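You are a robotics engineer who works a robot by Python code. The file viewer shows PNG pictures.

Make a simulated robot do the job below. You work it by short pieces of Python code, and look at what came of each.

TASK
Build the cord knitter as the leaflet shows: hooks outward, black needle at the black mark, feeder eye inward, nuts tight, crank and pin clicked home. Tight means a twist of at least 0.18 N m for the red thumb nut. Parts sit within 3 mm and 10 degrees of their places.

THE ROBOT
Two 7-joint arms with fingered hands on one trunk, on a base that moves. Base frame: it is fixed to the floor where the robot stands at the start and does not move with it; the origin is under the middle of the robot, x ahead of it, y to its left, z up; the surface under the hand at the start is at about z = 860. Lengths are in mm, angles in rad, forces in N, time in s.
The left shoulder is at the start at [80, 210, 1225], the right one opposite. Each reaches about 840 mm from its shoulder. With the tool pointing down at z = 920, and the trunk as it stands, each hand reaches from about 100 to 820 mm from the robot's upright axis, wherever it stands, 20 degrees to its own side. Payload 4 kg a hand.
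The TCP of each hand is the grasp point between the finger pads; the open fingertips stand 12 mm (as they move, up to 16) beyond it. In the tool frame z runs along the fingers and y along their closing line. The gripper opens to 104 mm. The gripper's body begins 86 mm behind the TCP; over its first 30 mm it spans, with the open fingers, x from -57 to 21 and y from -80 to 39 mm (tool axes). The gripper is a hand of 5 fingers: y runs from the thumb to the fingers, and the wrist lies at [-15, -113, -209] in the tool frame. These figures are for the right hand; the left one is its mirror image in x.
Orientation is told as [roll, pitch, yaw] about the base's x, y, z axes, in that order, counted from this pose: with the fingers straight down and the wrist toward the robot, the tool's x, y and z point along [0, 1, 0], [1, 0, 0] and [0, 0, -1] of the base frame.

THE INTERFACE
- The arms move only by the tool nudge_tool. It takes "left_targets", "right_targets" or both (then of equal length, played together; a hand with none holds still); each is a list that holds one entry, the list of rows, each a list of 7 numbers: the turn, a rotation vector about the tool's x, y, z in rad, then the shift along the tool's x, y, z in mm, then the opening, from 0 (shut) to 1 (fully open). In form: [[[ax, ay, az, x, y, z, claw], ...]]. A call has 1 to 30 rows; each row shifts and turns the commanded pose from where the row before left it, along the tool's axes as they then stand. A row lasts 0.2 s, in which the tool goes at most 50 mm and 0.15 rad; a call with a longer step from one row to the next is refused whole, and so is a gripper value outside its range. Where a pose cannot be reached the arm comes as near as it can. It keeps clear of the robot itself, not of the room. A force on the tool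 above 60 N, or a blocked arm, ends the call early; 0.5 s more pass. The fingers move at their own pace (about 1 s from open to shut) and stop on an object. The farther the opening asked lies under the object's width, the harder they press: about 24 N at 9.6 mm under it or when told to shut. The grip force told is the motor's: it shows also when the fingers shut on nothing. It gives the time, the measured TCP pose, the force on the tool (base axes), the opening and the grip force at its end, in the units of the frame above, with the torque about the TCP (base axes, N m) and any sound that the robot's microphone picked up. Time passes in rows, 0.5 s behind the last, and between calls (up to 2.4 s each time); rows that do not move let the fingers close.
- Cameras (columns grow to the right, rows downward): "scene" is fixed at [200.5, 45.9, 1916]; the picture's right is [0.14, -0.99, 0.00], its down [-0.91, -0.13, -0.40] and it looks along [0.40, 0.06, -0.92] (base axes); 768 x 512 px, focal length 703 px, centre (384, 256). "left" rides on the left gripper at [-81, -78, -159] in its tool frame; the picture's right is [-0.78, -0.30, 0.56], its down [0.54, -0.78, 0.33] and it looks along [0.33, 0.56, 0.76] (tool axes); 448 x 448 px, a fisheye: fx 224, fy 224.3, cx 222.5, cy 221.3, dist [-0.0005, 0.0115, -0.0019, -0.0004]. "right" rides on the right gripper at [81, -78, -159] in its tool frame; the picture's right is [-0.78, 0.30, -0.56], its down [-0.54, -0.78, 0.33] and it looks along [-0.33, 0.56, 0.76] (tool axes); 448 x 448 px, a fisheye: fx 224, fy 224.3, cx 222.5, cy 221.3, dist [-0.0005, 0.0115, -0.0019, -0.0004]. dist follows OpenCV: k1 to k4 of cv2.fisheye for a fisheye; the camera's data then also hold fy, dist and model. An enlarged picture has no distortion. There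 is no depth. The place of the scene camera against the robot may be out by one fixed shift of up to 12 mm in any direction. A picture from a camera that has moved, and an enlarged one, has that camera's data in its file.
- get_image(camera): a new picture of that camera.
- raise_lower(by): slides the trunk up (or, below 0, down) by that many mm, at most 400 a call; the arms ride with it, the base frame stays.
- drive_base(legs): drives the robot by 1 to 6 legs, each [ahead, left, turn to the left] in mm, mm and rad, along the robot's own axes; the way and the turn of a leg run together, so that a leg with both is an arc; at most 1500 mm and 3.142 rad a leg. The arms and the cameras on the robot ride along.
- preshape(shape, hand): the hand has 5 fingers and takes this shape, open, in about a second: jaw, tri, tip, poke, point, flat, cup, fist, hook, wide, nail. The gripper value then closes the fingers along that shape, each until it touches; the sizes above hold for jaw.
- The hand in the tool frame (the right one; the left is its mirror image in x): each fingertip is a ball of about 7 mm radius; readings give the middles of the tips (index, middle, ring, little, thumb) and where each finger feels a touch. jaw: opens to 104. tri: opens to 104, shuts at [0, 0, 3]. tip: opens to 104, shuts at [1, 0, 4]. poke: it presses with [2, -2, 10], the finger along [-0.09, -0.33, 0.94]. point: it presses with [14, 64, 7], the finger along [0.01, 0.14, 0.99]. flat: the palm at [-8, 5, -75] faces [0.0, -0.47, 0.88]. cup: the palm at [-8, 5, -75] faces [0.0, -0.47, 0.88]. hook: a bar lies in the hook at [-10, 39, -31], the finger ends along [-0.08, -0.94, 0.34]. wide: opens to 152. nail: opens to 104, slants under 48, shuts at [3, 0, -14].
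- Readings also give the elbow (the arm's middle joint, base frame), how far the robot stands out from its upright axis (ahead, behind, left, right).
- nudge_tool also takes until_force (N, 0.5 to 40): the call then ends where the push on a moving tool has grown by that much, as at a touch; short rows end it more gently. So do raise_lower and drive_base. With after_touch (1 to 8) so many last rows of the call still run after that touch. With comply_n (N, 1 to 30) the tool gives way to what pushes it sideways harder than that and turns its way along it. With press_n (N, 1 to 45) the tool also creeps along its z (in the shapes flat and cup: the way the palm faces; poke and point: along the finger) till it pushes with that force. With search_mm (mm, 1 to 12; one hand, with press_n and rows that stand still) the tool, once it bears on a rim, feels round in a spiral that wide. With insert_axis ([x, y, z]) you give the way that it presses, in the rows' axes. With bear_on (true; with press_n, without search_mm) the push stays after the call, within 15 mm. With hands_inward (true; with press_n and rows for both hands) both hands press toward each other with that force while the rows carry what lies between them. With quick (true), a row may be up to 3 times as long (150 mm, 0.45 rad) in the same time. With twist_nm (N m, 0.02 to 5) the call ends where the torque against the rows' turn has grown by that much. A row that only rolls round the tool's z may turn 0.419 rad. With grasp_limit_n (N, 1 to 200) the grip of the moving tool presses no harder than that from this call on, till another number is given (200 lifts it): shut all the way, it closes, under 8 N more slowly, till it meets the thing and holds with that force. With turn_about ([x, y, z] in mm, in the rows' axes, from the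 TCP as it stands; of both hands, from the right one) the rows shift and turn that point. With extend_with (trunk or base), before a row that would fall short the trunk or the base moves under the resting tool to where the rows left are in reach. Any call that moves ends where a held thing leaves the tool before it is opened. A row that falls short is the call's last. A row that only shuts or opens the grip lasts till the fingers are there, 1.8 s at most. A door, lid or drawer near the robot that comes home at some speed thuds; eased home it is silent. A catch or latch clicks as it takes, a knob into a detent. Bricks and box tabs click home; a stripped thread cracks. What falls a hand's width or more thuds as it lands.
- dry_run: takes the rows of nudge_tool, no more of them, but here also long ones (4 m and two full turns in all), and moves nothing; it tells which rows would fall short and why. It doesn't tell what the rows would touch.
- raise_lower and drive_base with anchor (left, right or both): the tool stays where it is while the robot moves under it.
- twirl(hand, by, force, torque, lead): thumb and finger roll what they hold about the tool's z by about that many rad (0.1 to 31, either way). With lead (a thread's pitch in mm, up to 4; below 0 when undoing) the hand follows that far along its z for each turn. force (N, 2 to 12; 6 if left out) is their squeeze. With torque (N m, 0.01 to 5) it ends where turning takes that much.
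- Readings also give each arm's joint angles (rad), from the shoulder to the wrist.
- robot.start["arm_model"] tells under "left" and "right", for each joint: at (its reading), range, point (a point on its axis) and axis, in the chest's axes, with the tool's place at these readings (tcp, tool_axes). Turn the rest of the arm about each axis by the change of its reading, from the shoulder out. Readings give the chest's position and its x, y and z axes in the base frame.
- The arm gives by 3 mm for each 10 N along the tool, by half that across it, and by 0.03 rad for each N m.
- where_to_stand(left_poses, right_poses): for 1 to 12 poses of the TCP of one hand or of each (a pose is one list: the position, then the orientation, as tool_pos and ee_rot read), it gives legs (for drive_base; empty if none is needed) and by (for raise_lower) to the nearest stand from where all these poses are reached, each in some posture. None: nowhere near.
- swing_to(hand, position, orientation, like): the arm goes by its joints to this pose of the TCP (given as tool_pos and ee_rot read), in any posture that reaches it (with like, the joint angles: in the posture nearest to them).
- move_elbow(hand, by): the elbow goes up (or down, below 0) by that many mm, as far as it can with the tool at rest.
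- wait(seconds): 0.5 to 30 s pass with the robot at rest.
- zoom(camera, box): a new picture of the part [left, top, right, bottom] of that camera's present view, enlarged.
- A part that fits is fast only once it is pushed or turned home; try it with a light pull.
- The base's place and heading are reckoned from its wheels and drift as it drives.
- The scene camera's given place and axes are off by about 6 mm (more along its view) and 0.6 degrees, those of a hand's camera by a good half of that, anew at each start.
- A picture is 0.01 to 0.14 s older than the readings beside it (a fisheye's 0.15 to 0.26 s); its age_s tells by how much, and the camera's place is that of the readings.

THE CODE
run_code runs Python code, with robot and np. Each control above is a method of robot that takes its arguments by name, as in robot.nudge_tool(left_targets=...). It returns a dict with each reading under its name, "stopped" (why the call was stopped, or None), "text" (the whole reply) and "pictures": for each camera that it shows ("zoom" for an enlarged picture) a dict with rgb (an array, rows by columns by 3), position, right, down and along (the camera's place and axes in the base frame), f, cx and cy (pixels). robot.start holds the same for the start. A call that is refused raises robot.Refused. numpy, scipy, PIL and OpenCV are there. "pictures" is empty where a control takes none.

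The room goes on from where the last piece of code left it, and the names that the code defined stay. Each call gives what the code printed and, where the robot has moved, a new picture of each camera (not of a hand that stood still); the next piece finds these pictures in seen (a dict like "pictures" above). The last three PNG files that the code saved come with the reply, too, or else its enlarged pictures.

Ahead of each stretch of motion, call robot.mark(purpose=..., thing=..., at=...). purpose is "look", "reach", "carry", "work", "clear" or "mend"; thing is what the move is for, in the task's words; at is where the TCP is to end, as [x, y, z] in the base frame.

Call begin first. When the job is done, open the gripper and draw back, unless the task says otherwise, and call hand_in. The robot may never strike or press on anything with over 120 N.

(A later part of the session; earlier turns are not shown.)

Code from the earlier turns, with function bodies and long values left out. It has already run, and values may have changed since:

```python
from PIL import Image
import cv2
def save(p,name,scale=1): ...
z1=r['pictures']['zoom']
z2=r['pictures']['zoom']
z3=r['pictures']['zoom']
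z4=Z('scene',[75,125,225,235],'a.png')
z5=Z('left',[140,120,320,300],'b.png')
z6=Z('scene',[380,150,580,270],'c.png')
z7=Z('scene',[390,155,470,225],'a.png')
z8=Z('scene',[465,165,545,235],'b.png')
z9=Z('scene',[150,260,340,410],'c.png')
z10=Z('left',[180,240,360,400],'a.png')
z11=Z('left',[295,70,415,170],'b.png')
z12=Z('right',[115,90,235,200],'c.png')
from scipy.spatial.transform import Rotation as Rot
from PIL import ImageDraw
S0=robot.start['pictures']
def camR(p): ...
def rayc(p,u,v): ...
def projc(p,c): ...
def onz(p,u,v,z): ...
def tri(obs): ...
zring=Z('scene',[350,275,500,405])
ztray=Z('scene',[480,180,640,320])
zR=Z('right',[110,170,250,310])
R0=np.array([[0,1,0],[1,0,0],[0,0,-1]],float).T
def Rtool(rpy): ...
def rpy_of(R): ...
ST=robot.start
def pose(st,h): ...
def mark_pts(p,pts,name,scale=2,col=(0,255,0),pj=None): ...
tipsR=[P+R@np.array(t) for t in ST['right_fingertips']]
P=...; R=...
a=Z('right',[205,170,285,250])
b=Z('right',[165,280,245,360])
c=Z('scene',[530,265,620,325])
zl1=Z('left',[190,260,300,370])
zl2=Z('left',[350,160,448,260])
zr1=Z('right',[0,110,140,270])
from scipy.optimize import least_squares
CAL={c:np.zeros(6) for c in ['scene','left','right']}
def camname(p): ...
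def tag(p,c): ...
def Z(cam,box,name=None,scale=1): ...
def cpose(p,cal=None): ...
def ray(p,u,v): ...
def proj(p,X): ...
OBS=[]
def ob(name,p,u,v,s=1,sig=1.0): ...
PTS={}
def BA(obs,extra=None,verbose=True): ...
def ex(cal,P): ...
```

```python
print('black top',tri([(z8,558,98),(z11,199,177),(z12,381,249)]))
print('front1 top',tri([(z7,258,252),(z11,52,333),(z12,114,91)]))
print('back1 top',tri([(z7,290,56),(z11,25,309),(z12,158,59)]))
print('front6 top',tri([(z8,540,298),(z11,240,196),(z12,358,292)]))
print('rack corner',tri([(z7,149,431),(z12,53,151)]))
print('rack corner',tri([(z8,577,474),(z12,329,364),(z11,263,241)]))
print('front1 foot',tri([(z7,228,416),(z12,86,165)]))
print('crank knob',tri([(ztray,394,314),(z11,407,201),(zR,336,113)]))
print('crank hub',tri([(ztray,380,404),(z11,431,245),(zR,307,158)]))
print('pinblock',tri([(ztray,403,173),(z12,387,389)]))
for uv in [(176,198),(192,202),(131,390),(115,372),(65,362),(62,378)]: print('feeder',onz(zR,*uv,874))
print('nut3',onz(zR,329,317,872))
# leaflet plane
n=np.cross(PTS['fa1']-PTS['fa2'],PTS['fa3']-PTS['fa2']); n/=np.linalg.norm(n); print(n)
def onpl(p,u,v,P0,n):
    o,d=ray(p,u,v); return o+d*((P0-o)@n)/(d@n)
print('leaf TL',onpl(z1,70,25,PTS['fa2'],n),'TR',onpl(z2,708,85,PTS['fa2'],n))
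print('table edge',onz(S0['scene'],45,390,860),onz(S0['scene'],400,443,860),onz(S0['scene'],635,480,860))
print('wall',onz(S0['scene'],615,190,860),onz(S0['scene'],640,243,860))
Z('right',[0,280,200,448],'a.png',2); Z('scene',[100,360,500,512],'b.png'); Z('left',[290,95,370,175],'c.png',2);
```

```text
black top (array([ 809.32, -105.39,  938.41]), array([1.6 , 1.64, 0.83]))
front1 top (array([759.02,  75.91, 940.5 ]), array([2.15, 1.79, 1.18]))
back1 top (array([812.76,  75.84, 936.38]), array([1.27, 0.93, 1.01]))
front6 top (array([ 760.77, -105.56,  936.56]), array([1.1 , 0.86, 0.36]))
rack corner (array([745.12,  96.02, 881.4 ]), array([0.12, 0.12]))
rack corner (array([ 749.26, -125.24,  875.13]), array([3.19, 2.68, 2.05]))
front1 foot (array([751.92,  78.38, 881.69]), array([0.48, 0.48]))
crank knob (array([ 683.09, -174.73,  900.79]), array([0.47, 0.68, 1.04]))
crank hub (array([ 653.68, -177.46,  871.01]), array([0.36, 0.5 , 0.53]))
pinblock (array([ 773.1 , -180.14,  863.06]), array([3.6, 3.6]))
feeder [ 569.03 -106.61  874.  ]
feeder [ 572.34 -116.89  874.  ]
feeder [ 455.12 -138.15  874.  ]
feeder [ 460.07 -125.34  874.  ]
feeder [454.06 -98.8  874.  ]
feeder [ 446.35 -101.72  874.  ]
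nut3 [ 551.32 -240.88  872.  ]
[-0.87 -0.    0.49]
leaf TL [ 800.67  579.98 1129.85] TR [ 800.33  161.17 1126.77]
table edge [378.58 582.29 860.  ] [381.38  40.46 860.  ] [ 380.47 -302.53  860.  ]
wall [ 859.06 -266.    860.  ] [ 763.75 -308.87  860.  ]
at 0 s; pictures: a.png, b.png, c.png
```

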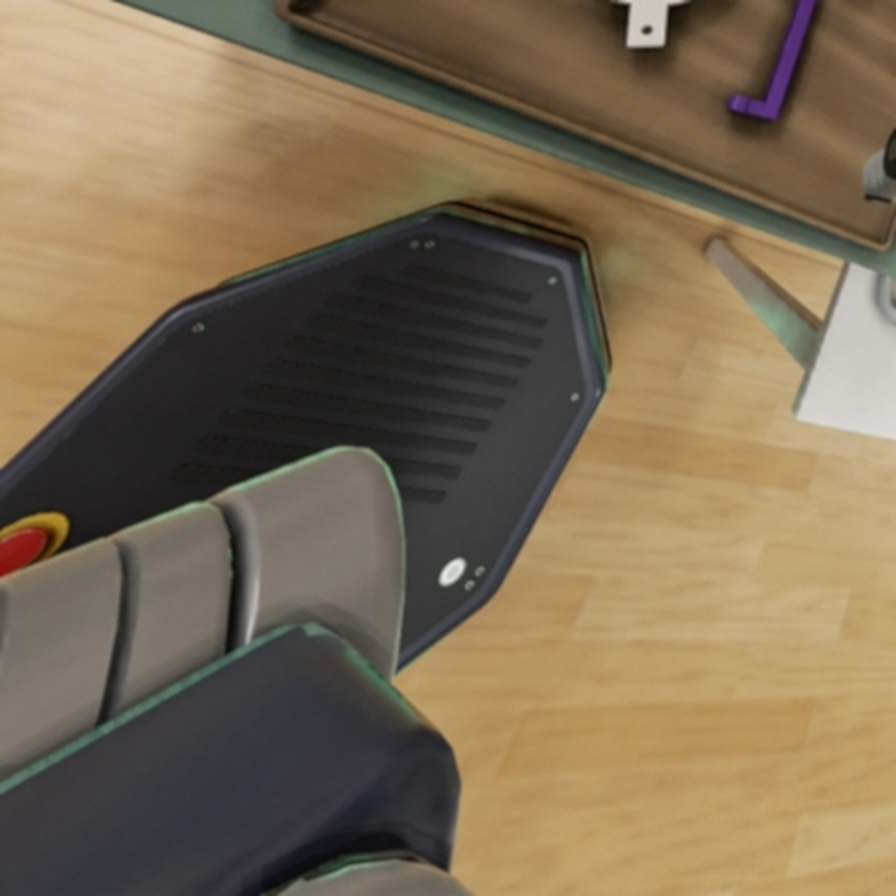

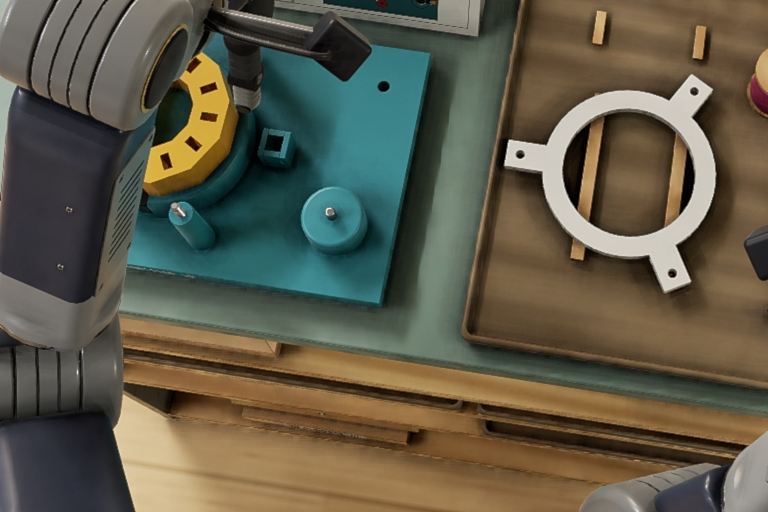

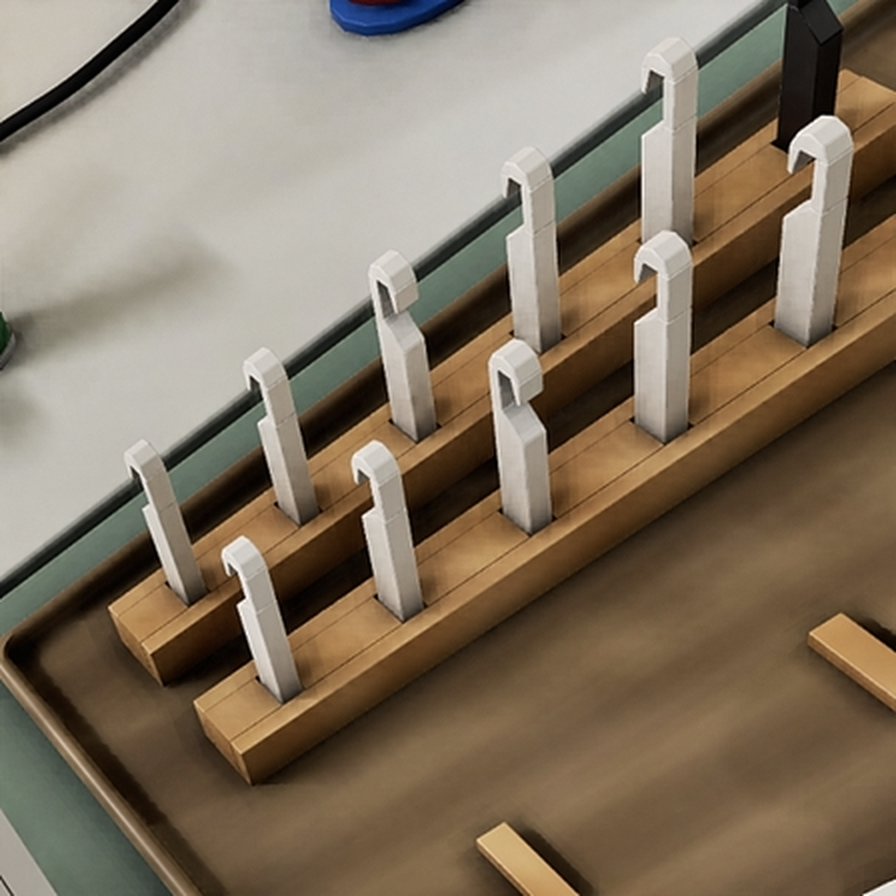

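```python
AM=robot.start['arm_model']
def rodr(a,t):
    K=np.array([[0,-a[2],a[1]],[a[2],0,-a[0]],[-a[1],a[0],0]]); return np.eye(3)+np.sin(t)*K+(1-np.cos(t))*K@K
ARM={}
for h in AM:
    m=AM[h]; T=np.array(m['tool_axes'],float).T; U,_,Vt=np.linalg.svd(T)
    ARM[h]=dict(at=np.array(m['at']),rng=np.array(m['range']),pt=np.array(m['point']),ax=np.array([np.array(a)/np.linalg.norm(a) for a in m['axis']]),tcp=np.array(m['tcp']),T=U@Vt)
def fk(h,q,full=False):
    m=ARM[h]; R=np.eye(3); t=np.zeros(3); ps=[];axs=[]
    for i in range(7):
        ps.append(R@m['pt'][i]+t); axs.append(R@m['ax'][i])
        Ri=rodr(m['ax'][i],q[i]-m['at'][i]); ti=m['pt'][i]-Ri@m['pt'][i]
        t=R@ti+t; R=R@Ri
    p=R@m['tcp']+t; Rt=R@m['T']
    return (p,Rt,np.array(ps),np.array(axs)) if full else (p,Rt)
# sign check through mirror symmetry
for h in ARM:
    p,Rt,ps,axs=fk(h,np.zeros(7),True); print(h,p,'\n',ps,'\n',axs)
def ik(h,p,R,q0,iters=80,marg=0.05):
    m=ARM[h]; q=np.array(q0,float); lo=m['rng'][:,0]+marg; hi=m['rng'][:,1]-marg; q=np.clip(q,lo,hi)
    for k in range(iters):
        pp,RR,ps,axs=fk(h,q,True)
        e=np.r_[(p-pp)/300,Rot.from_matrix(R@RR.T).as_rotvec()]
        if np.linalg.norm(e)<1e-3: return q,True
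        J=np.vstack([np.cross(axs,pp-ps).T/300,axs.T]); act=np.ones(7,bool)
        for _ in range(3):
            Ja=J*act; dq=Ja.T@np.linalg.solve(Ja@Ja.T+1e-3*np.eye(6),e)
            bad=((q<=lo+1e-6)&(dq<0))|((q>=hi-1e-6)&(dq>0))
            if not (bad&act).any(): break
            act&=~bad
        dq*=min(1,0.3/max(abs(dq).max(),1e-9)); q=np.clip(q+dq,lo,hi)
    return q,False
def yawrange(h,chest,heading,pt,yaws=range(-150,181,15)):
    Rz=Rot.from_euler('z',heading).as_matrix(); p=Rz.T@(np.array(pt)-np.array(chest)); out=[]
    for y in yaws:
        R=Rz.T@Rtool([0,0,np.radians(y)]); ok=False
        sg=1 if h=='left' else -1
        for q0 in [ARM[h]['at'],[sg*.3,.5,-sg*.8,1.2,sg*.5,-1.3,0],[-sg*.6,.5,-sg*1.2,1.2,sg*1,-1.3,0],[sg*.6,.8,sg*.5,1.2,-sg*.5,-1.3,0]]:
            q,ok=ik(h,p,R,q0)
            if ok: break
        if ok: out.append(y)
    return out
import time;t0=time.time()
for chest in [(5,0,1225),(60,150,1225),(60,150,1330)]:
    for h in ['left','right']:
        print(chest,h,'cyl',yawrange(h,chest,0,(518,388,990)),'blk',yawrange(h,chest,0,(809,-105,925)))
print(time.time()-t0)
```

```text
left [  43.38  194.57 -834.99] 
 [[  76.4   208.7    70.5 ]
 [  76.62  208.79    0.5 ]
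 [  76.91  208.88  -89.48]
 [  57.44  209.1  -299.52]
 [  77.63  209.2  -395.48]
 [  78.16  209.35 -599.5 ]
 [  78.29  209.46 -669.44]] 
 [[-0. -0.  1.]
 [-0. -1. -0.]
 [-0. -0.  1.]
 [-0. -1. -0.]
 [-0. -0.  1.]
 [ 0. -1. -0.]
 [-0. -0.  1.]]
right [  43.65 -195.37 -835.35] 
 [[  76.4  -211.3    70.1 ]
 [  76.62 -211.21    0.1 ]
 [  76.89 -211.1   -89.85]
 [  57.47 -210.93 -299.96]
 [  77.68 -210.78 -395.91]
 [  78.29 -210.66 -599.88]
 [  78.5  -210.55 -669.88]] 
 [[ 0.  0. -1.]
 [-0. -1. -0.]
 [ 0.  0. -1.]
 [ 0. -1. -0.]
 [ 0.  0. -1.]
 [ 0. -1. -0.]
 [ 0.  0. -1.]]
(5, 0, 1225) left cyl [-120, -105, -90, -75, -60, -45, -30, -15, 0, 15, 30, 45, 60, 75, 90, 105, 120, 135, 150, 165, 180] blk []
(5, 0, 1225) right cyl [] blk []
(60, 150, 1225) left cyl [-150, -135, -120, -105, -90, -75, -60, -45, -30, -15, 0, 15, 30, 45, 60, 75, 90, 105, 120, 135, 150, 165, 180] blk []
(60, 150, 1225) right cyl [-45, -30, -15, 0, 15, 30, 45, 60, 75, 90, 105, 120] blk [-45, -30, -15, 0, 15]
(60, 150, 1330) left cyl [-150, -135, -120, -105, -90, -75, -60, -45, -30, -15, 0, 15, 30, 45, 60, 75, 90, 105, 120, 135, 150, 165, 180] blk []
(60, 150, 1330) right cyl [-30, -15, 0, 15, 30, 45, 60, 75, 90, 105, 120] blk [-15, 0]
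37.909547090530396
at 0 s; pictures: none, as the robot has not moved
```

```python
za=Z('right',[0,280,200,448]); zb=Z('left',[330,290,448,448],'a.png',2); zc=Z('scene',[130,400,400,512],'b.png')
for uv in [(445,203),(585,240),(610,370),(495,598),(180,300)]:
    print(uv,[onz(za,uv[0]/2,uv[1]/2,z)[:2] for z in (50,150,250)])
print('leg',onz(za,356,122,0))
for uv in [(160,430),(190,458),(300,480),(480,500)]:
    print(uv,[onz(S0['scene'],*uv,z)[:2] for z in (0,150,300,600,750)])
print(robot.where_to_stand(right_poses=[[809,-105,925,0,0,0],[825,-258,870,0,0,-0.3],[518,388,990,0,0,-1.05],[518,388,990,0,0,2.6],[518,477,980,0,0,1]])['text'])
```

```text
(445, 203) [array([228.16, 124.46]), array([242.28, 110.06]), array([256.41,  95.66])]
(585, 240) [array([ 235.11, -104.26]), array([248.66, -99.77]), array([262.21, -95.29])]
(610, 370) [array([  69.17, -266.88]), array([  96.42, -248.98]), array([ 123.67, -231.07])]
(495, 598) [array([-195.72, -280.66]), array([-146.6 , -261.62]), array([ -97.49, -242.58])]
(180, 300) [array([ 49.42, 299.54]), array([ 78.3 , 270.69]), array([107.18, 241.84])]
leg [ 285.61 -340.5     0.  ]
(160, 430) [array([458.79, 677.94]), array([439.25, 628.45]), array([419.72, 578.96]), array([380.65, 479.98]), array([361.12, 430.48])]
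(190, 458) [array([399.96, 579.59]), array([385.03, 537.79]), array([370.09, 495.99]), array([340.23, 412.4 ]), array([325.3, 370.6])]
(300, 480) [array([388.71, 281.57]), array([374.65, 263.09]), array([360.6, 244.6]), array([332.5 , 207.63]), array([318.44, 189.15])]
(480, 500) [array([ 409.62, -188.29]), array([ 393.93, -170.01]), array([ 378.24, -151.74]), array([ 346.87, -115.2 ]), array([331.18, -96.93])]
legs: [[75.0, 75.0, 0.0], [0.0, 0.0, 1.047]]
by: -100.0
at 0 s; pictures: scene, a.png, b.png
```

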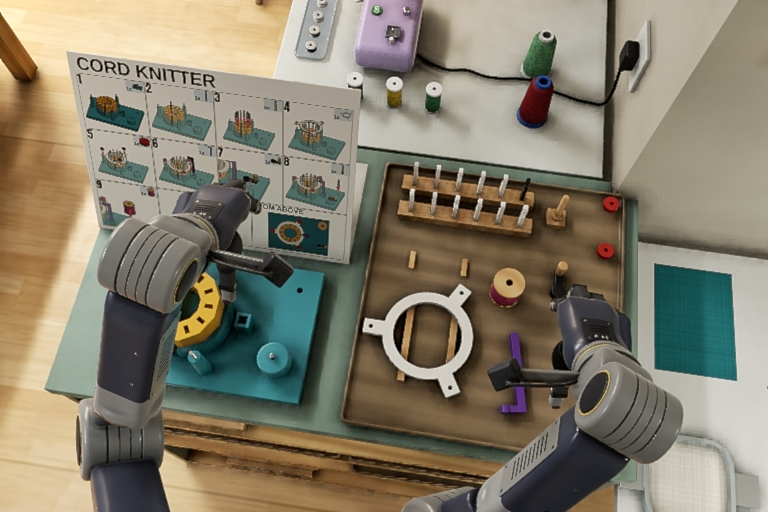

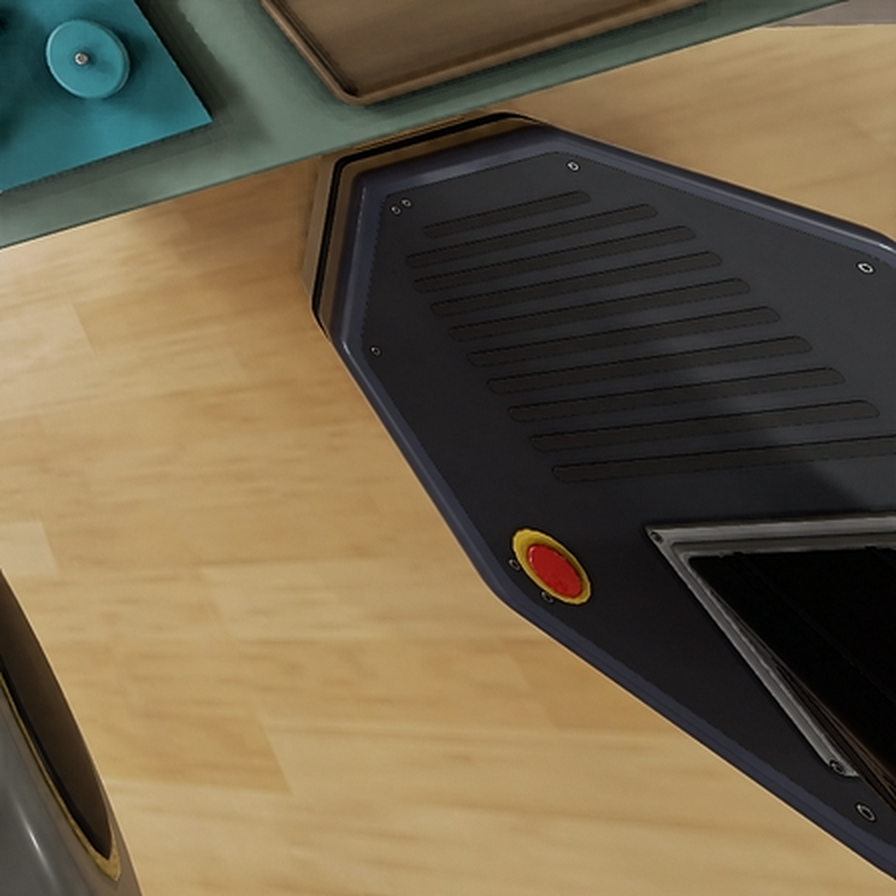

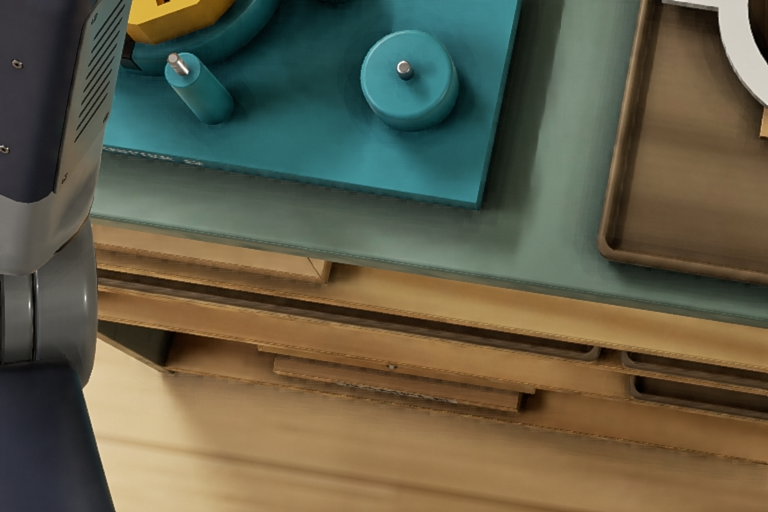

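```python
def nullsweep(h,p,R,q0,step=0.08,n=60):
    q,ok=ik(h,p,R,q0)
    if not ok: return []
    out=[q]
    for sg in (1,-1):
        qq=q.copy(); prev=None
        for k in range(n):
            pp,RR,ps,axs=fk(h,qq,True); J=np.vstack([np.cross(axs,pp-ps).T/300,axs.T])
            nv=np.linalg.svd(J)[2][-1]
            if prev is None: nv=nv*sg
            elif nv@prev<0: nv=-nv
            prev=nv; q2=qq+step*nv; m=ARM[h]['rng']
            if (q2<m[:,0]+.05).any() or (q2>m[:,1]-.05).any(): break
            qq,ok=ik(h,p,R,q2,iters=5); out.append(qq)
    return out
def evalstand(base,hd,cz,targets,h='right'):
    Rz=Rot.from_euler('z',hd).as_matrix(); chest=np.array([base[0],base[1],cz])+Rz@[5,0,0]
    for name,pt,R in targets:
        p=Rz.T@(np.array(pt)-chest); Rr=Rz.T@R; best=[]
        for q0 in [[0,.8,.6,1.5,-.6,-1.5,0],[.6,.8,1.2,1.2,-1,-1.3,0],[-.6,.8,-.5,1.2,.5,-1.3,0],[.8,1.2,1.6,1.4,-1.5,-1,-1]]:
            s=nullsweep(h,p,Rr,q0,0.15,25)
            if len(s)>len(best): best=s
            if len(best)>8: break
        if not best: print('  ',name,'NONE'); continue
        m=ARM[h]['rng']; mg=[min((q-m[:,0]).min(),(m[:,1]-q).min()) for q in best]; q=best[int(np.argmax(mg))]
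        el=chest+Rz@fk(h,q,True)[2][3]
        print('  ',name,len(best),'margin %.2f'%max(mg),q,el.round(0))
Y=lambda d:Rtool([0,0,np.radians(d)])
Ry=lambda d:Rot.from_euler('y',d,degrees=True).as_matrix()
T=[('blk',(809,-105,925),Y(0)),('b1',(812,76,925),Y(0)),('nut1',(825,-258,868),Y(0))]
for d in (-60,-30,60,120,150,180): T.append(('cyl%d'%d,(518+45*np.cos(np.radians(d)),388+45*np.sin(np.radians(d)),1010),Y(d)))
T+=[('feedpick',(480,-127,868),Ry(-50)@Y(90)),('feedput',(518,298,970),Ry(40)@Y(90)),('ring',(547,21,875),Y(30))]
for cz in (1225,1320):
    print(cz); evalstand((45,140),np.radians(30),cz,T)
```

```text
1225
   blk 44 margin 0.90 [ 0.23  1.27  1.42  1.06 -0.76 -1.1  -0.87] [ 489.   99. 1133.]
   b1 45 margin 0.96 [-0.15  1.21  1.34  1.1  -0.88 -1.01 -0.45] [ 427.  188. 1115.]
   nut1 42 margin 0.38 [ 0.89  1.15  0.7   0.41 -0.19 -0.98 -0.79] [ 476.  -87. 1089.]
   cyl-60 15 margin 0.47 [-1.03  1.61  1.68  1.   -2.31 -1.54  1.64] [ 206.  298. 1240.]
   cyl-30 21 margin 0.69 [-1.13  1.45  1.43  1.21 -1.96 -1.31  1.04] [ 176.  293. 1188.]
   cyl60 47 margin 0.79 [ 0.35  1.34 -1.33  1.44  0.99 -1.21  0.53] [ 511.   28. 1152.]
   cyl120 28 margin 0.74 [ 0.3   1.39 -1.31  1.15  1.74 -1.27 -0.8 ] [ 512.   45. 1165.]
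   cyl150 18 margin 0.58 [ 0.2   1.57 -1.59  0.93  2.22 -1.43 -1.41] [ 512.   75. 1225.]
   cyl180 12 margin 0.31 [ 0.04  1.67 -1.88  0.74  2.47 -1.69 -1.95] [ 493.  120. 1263.]
   feedpick 15 margin 0.50 [-0.11 -0.58  1.3   1.82  1.57 -1.42 -2.5 ] [ 74. -86. 977.]
   feedput 20 margin 0.66 [ 0.68  1.27 -1.5   1.09  2.19 -1.35 -0.54] [ 501.  -68. 1136.]
   ring 44 margin 0.51 [-0.35  1.33  2.05  2.05 -0.5  -1.48 -1.95] [ 396.  235. 1164.]
1320
   blk 43 margin 0.87 [ 0.99  0.79 -0.49  0.9   0.4  -0.99 -0.11] [ 398. -100. 1097.]
   b1 44 margin 0.91 [ 0.11  0.79  0.62  0.95 -0.37 -0.99 -0.09] [ 401.   91. 1098.]
   nut1 NONE
   cyl-60 18 margin 0.58 [-1.    1.44  1.75  0.94 -2.22 -1.43  1.75] [ 215.  296. 1284.]
   cyl-30 29 margin 0.75 [-1.12  1.23  1.43  1.15 -1.78 -1.25  1.14] [ 181.  277. 1217.]
   cyl60 48 margin 0.96 [ 0.37  1.15 -1.43  1.38  0.82 -1.05  0.53] [ 494.   22. 1195.]
   cyl120 49 margin 0.90 [ 0.3   1.27 -1.47  1.09  1.76 -1.09 -0.93] [ 505.   42. 1230.]
   cyl150 25 margin 0.68 [ 0.17  1.41 -1.69  0.87  2.18 -1.31 -1.54] [ 506.   82. 1275.]
   cyl180 17 margin 0.43 [-0.    1.5  -1.94  0.66  2.41 -1.58 -2.06] [ 490.  132. 1306.]
   feedpick 26 margin 0.22 [-0.08 -0.52  1.17  1.54  1.55 -1.31 -2.78] [  83.  -75. 1063.]
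   feedput 26 margin 0.71 [ 0.63  1.12 -1.57  0.92  2.16 -1.29 -0.74] [ 489.  -49. 1191.]
   ring 32 margin 0.74 [-0.73 -0.4   1.11  1.82  0.58 -1.02 -0.38] [ 165. -115. 1047.]
at 0 s; pictures: none, as the robot has not moved
```

```python
def show(r,h=None):
    global ST
    ST=r
    print('t',r['t'],'stopped',r['stopped'])
    for hh in ([h] if h else ['left','right']):
        print(hh,'pos',np.array(r[hh+'_tool_pos']),'rpy',np.degrees(r[hh+'_ee_rot']),'F',r[hh+'_contact_force'],'M',r[hh+'_moment'],'w',r[hh+'_gripper_width'],'g',r[hh+'_grasp_force'],'elb',r[hh+'_elbow'])
robot.mark(purpose='reach',thing='black needle',at=[521,265,1106])
r=robot.drive_base(legs=[[80,125,0.5236]])
print(r['text']); ST=r
```

```text
t: 2.5
left_tool_pos: [372.4, 640.4, 1143.7]
left_ee_rot: [-0.003, 0.002, 0.526]
left_contact_force: [0.0, 0.1, 0.5]
left_moment: [0.0, 0.0, -0.02]
left_gripper_width: 103.8
left_grasp_force: 0.1
left_shape: jaw
left_fingertips: [[-5.6, 58.1, 2.1], [11.4, 58.8, 4.4], [27.8, 59.6, 0.4], [42.4, 56.7, -19.1], [-0.2, -58.8, 2.4]]
left_joint angles: [0.562, 1.161, -0.459, 1.702, 0.618, -2.016, 0.278]
left_elbow: [123.6, 608.3, 1088.9]
right_tool_pos: [522.4, 272.6, 1106.1]
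right_ee_rot: [0.0, 0.001, 0.527]
right_contact_force: [-0.4, 0.6, -0.7]
right_moment: [0.03, -0.01, -0.01]
right_gripper_width: 103.7
right_grasp_force: 0.0
right_shape: jaw
right_fingertips: [[6.2, 57.2, 2.7], [-10.5, 59.4, 4.0], [-27.6, 58.9, -1.1], [-43.1, 56.7, -18.5], [0.3, -58.6, 1.8]]
right_joint angles: [-0.754, 1.044, 0.616, 1.962, -0.738, -2.016, -0.405]
right_elbow: [281.5, 246.0, 1059.8]
trunk travel left (down, up): [-600.0, 240.0]
robot x, y, heading: [46.9, 143.4, 0.522]
stands out: [608.0, 270.0, 430.0, 300.0]
chest position: [46.2, 147.6, 1224.6]
chest axes: [[0.8642, 0.5032, -0.0028], [-0.5032, 0.8642, -0.001], [0.0019, 0.0023, 1.0]]
at 2 s; pictures: scene, right, left
```

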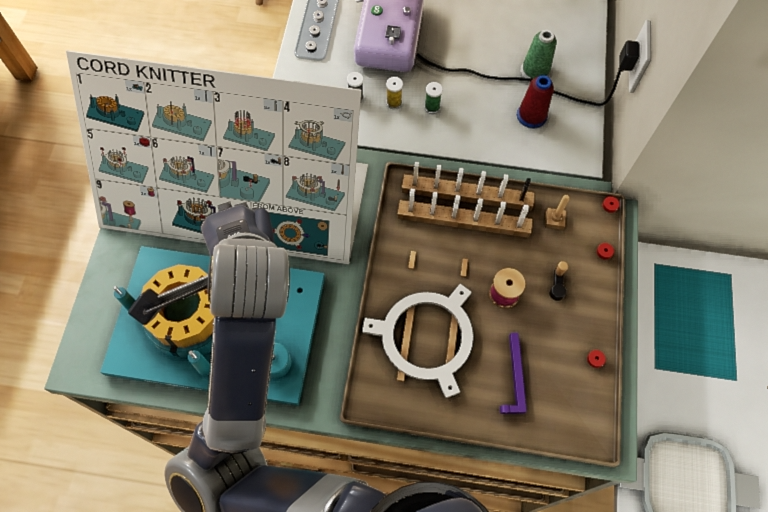

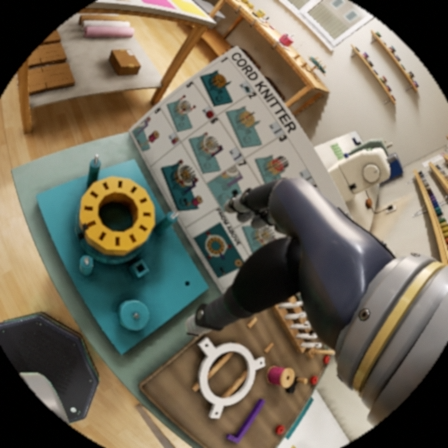

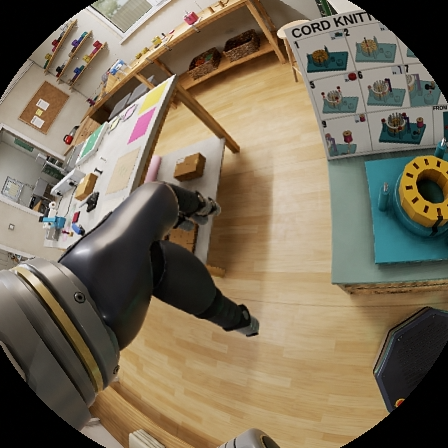

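```python
a1=Z('right',[65,148,185,282],'a.png',2)
a2=Z('right',[100,240,215,355],'b.png',2)
a3=Z('right',[190,300,340,448],'c.png',2)
```

```text
at 2 s; pictures: a.png, b.png, c.png
```

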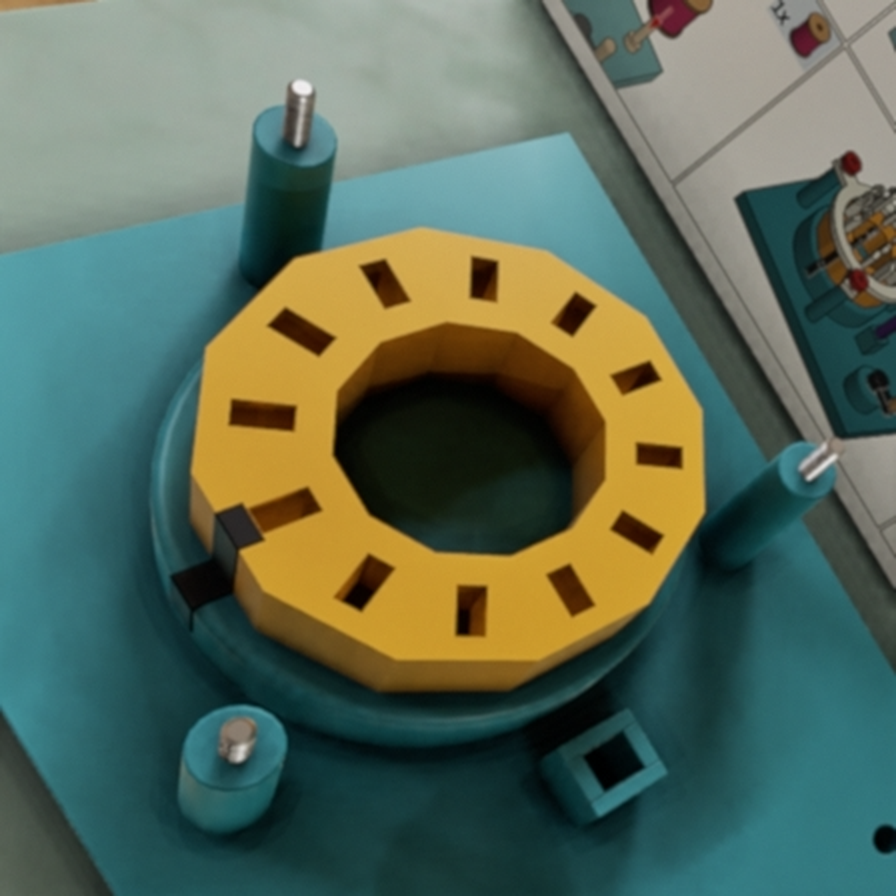

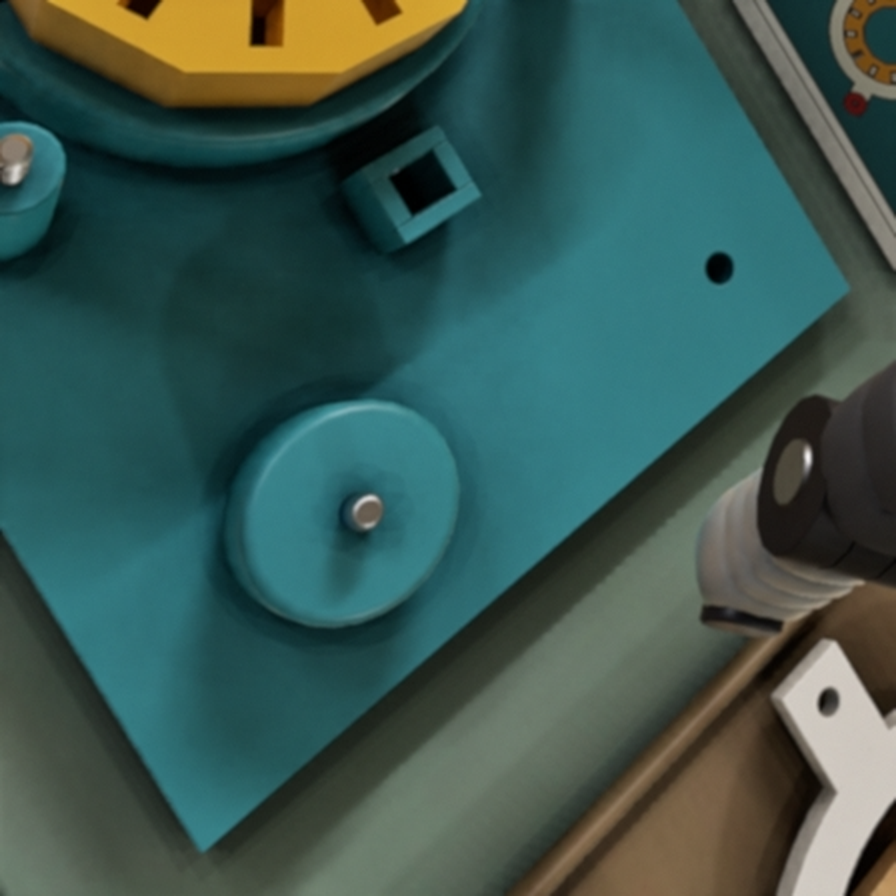

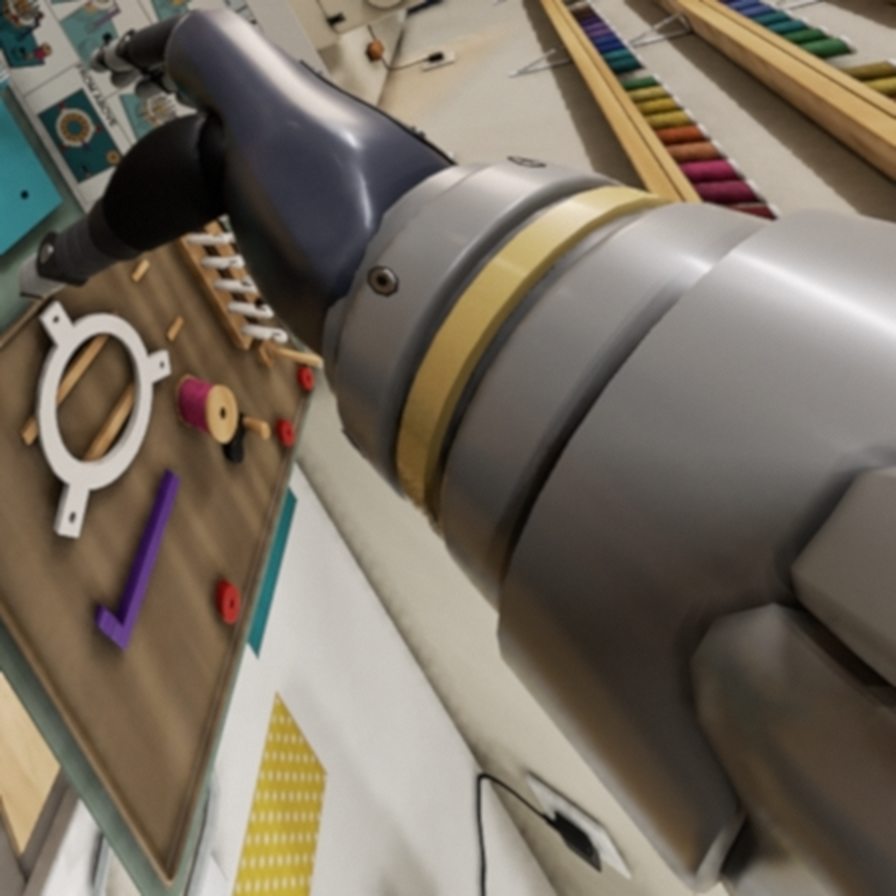

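```python
a4=Z('scene',[100,255,230,385],'a.png',1.5)
a5=Z('left',[365,135,448,240],'b.png',2)
a6=Z('scene',[480,325,620,425],'c.png')
```

```text
at 2 s; pictures: a.png, b.png, c.png
```

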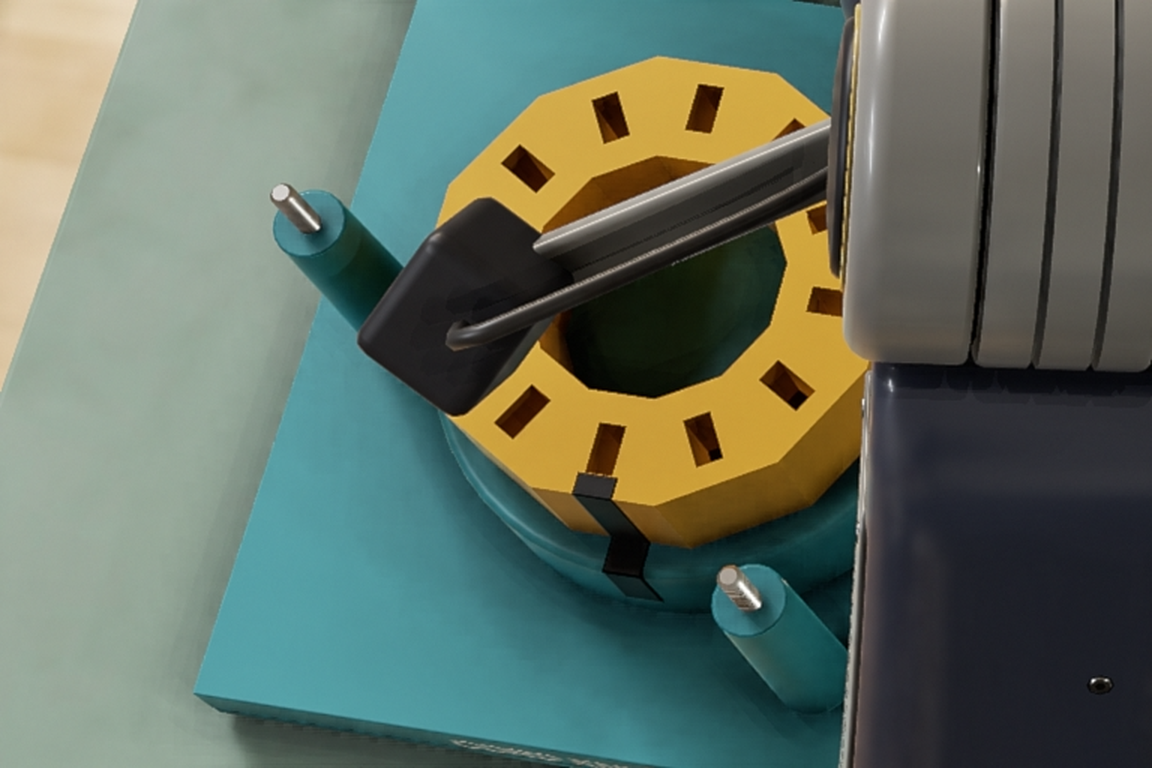

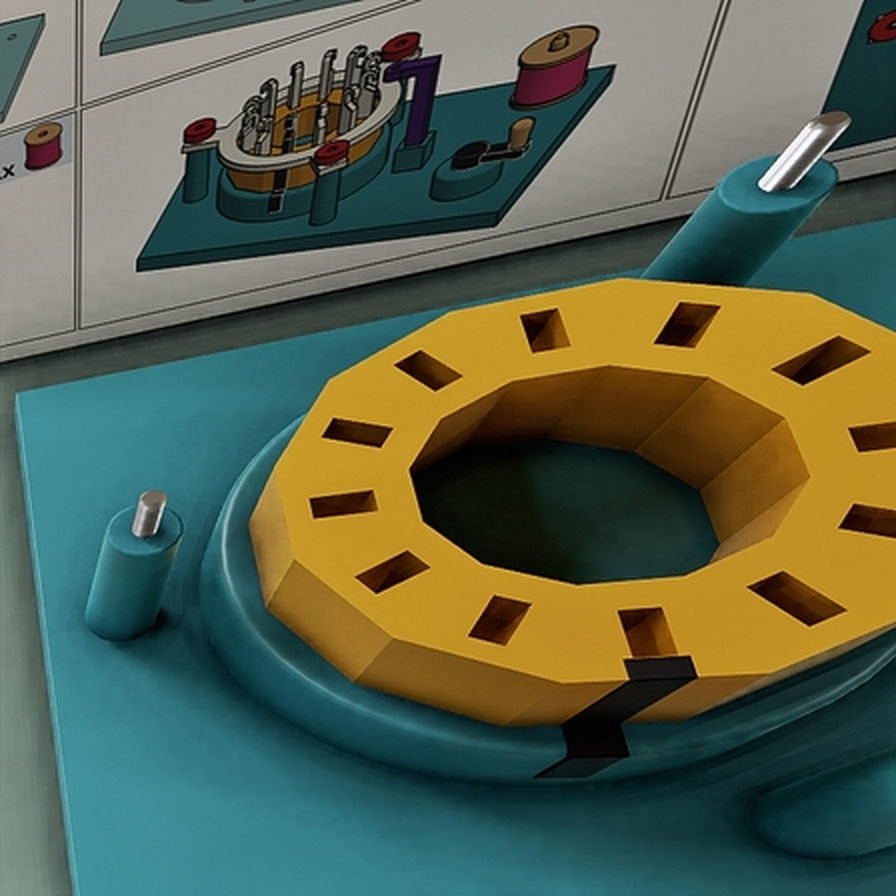

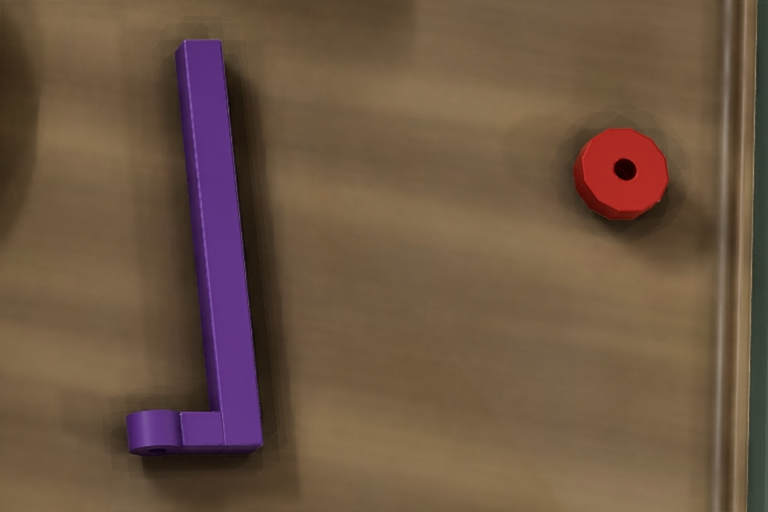

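```python
from scipy import ndimage as ndi
from scipy.sparse import lil_matrix
for o in OBS: o[1]['stop']=0
for p in [z1,z2,z3,z4,z6,z7,z8,z9,zring,ztray,z5,z10,z11,zl1,zl2,z12,zR,zr1]: p['stop']=0
for p in [a1,a2,a3,a4,a5,a6]: p['stop']=ST['t']
def Z(cam,box,name=None,scale=1):
    p=tag(robot.zoom(camera=cam,box=[float(b) for b in box])['pictures']['zoom'],cam); p['stop']=ST['t']
    if name: save(p,name,scale)
    return p
DRV=np.zeros(3); STOP={}
def cpose(p,cal=None,drv=None,stop=None):
    c=(cal or CAL)[p['cam']]; drv=DRV if drv is None else drv; stop=STOP if stop is None else stop
    if '_R' not in p: p['_R']=camR(p)
    R=p['_R']; o=np.array(p['position'],float)+R@c[3:]; R=R@rv(c[:3])
    if p['cam']!='scene':
        s=stop.get((p['cam'],p.get('stop')))
        if s is not None:
            piv=o+R@[0,0,190]; Q=rv(s[:3]); o=piv+Q@(o-piv)+s[3:]; R=Q@R
        if p.get('stop')==0:
            Q=rv([0,0,drv[2]]); o=Q@o+[drv[0],drv[1],0]; R=Q@R
    return o,R
def rv(w):
    t=np.sqrt(w[0]**2+w[1]**2+w[2]**2)
    return np.eye(3) if t<1e-12 else rodr(np.array(w)/t,t)
def ortho(p,c,z,half,res=0.15):
    n=int(2*half/res); g=(np.arange(n)+.5)*res-half
    X,Yy=np.meshgrid(c[0]-g,c[1]-g,indexing='ij')
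    o,R=cpose(p); C=(np.stack([X,Yy,np.full_like(X,z)],-1)-o)@R
    u=p['cx']+p['f']*C[...,0]/C[...,2]-.5; v=p['cy']+p['f']*C[...,1]/C[...,2]-.5
    return cv2.remap(np.asarray(p['rgb']).astype(np.uint8),u.astype(np.float32),v.astype(np.float32),cv2.INTER_CUBIC),X,Yy
def find_slots(p,c,z,verbose=False):
    im,X,Yy=ortho(p,c,z,75); g=im[...,1].astype(float); r=im[...,0].astype(float); b=im[...,2].astype(float)
    yel=(r>1.8*b)&(r>150); top=np.median(g[yel&(g>np.percentile(g[yel],40))])
    m=ndi.binary_opening(g<0.68*top,iterations=2); lab,n=ndi.label(m); out={}
    for i in range(1,n+1):
        k=lab==i; A=k.sum()*0.15**2
        if 70<A<135:
            x,y=X[k].mean(),Yy[k].mean(); ev=np.sqrt(12*np.linalg.eigvalsh(np.cov(X[k],Yy[k])))
            rr=np.hypot(x-c[0],y-c[1]); ang=np.degrees(np.arctan2(y-c[1],x-c[0]))%360
            if 35<rr<55 and 13<ev[1]<16.5 and 5.5<ev[0]<8.2:
                out[int(round(ang/30)*30)%360]=proj(p,[x,y,z])
                if verbose: print(int(round(ang/30)*30)%360,round(x,1),round(y,1),round(A),ev)
    return out
for p in [a1,a4,a5]:
    c=onz(p,*{id(a1):(470/2,440/2),id(a4):(660/1.5,275/1.5),id(a5):(595/2,465/2)}[id(p)],952); print(p['cam'],c)
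    p['slots']=find_slots(p,c,952,True)
```

```text
right [515.58 387.36 952.  ]
scene [517.94 387.28 952.  ]
left [519.78 391.03 952.  ]
at 2 s; pictures: none, as the robot has not moved
```

```python
ims=[ortho(p,[518,388],952,75,0.25)[0] for p in [a1,a4,a5]]
Image.fromarray(np.hstack(ims)).save('a.png')
im,X,Yy=ortho(a1,[516,387],952,75); g=im[...,1].astype(float); r=im[...,0].astype(float); b=im[...,2].astype(float)
yel=(r>1.8*b)&(r>150); top=np.median(g[yel&(g>np.percentile(g[yel],40))]); print(top)
m=ndi.binary_opening(g<0.68*top,iterations=2); lab,n=ndi.label(m)
for i in range(1,n+1):
    k=lab==i; print(k.sum()*.0225,np.sqrt(12*np.linalg.eigvalsh(np.cov(X[k],Yy[k]))))
```

```text
165.0
7760.0925 [141.97 183.23]
1.6424999999999998 [1.01 1.68]
0.7424999999999999 [0.68 1.07]
79.3575 [ 6.44 12.26]
79.64999999999999 [ 6.44 12.29]
81.2925 [ 6.52 12.41]
3017.88 [53.65 53.74]
79.74 [ 6.45 12.29]
82.125 [ 6.55 12.47]
80.2575 [ 6.44 12.44]
82.935 [ 6.58 12.55]
82.215 [ 6.53 12.57]
84.285 [ 6.62 12.66]
83.8575 [ 6.64 12.58]
83.6775 [ 6.62 12.6 ]
150.0075 [ 7.83 21.97]
1.6199999999999999 [1.06 1.68]
4.2075 [1.79 2.58]
3.3074999999999997 [1.31 2.61]
at 2 s; pictures: a.png
```

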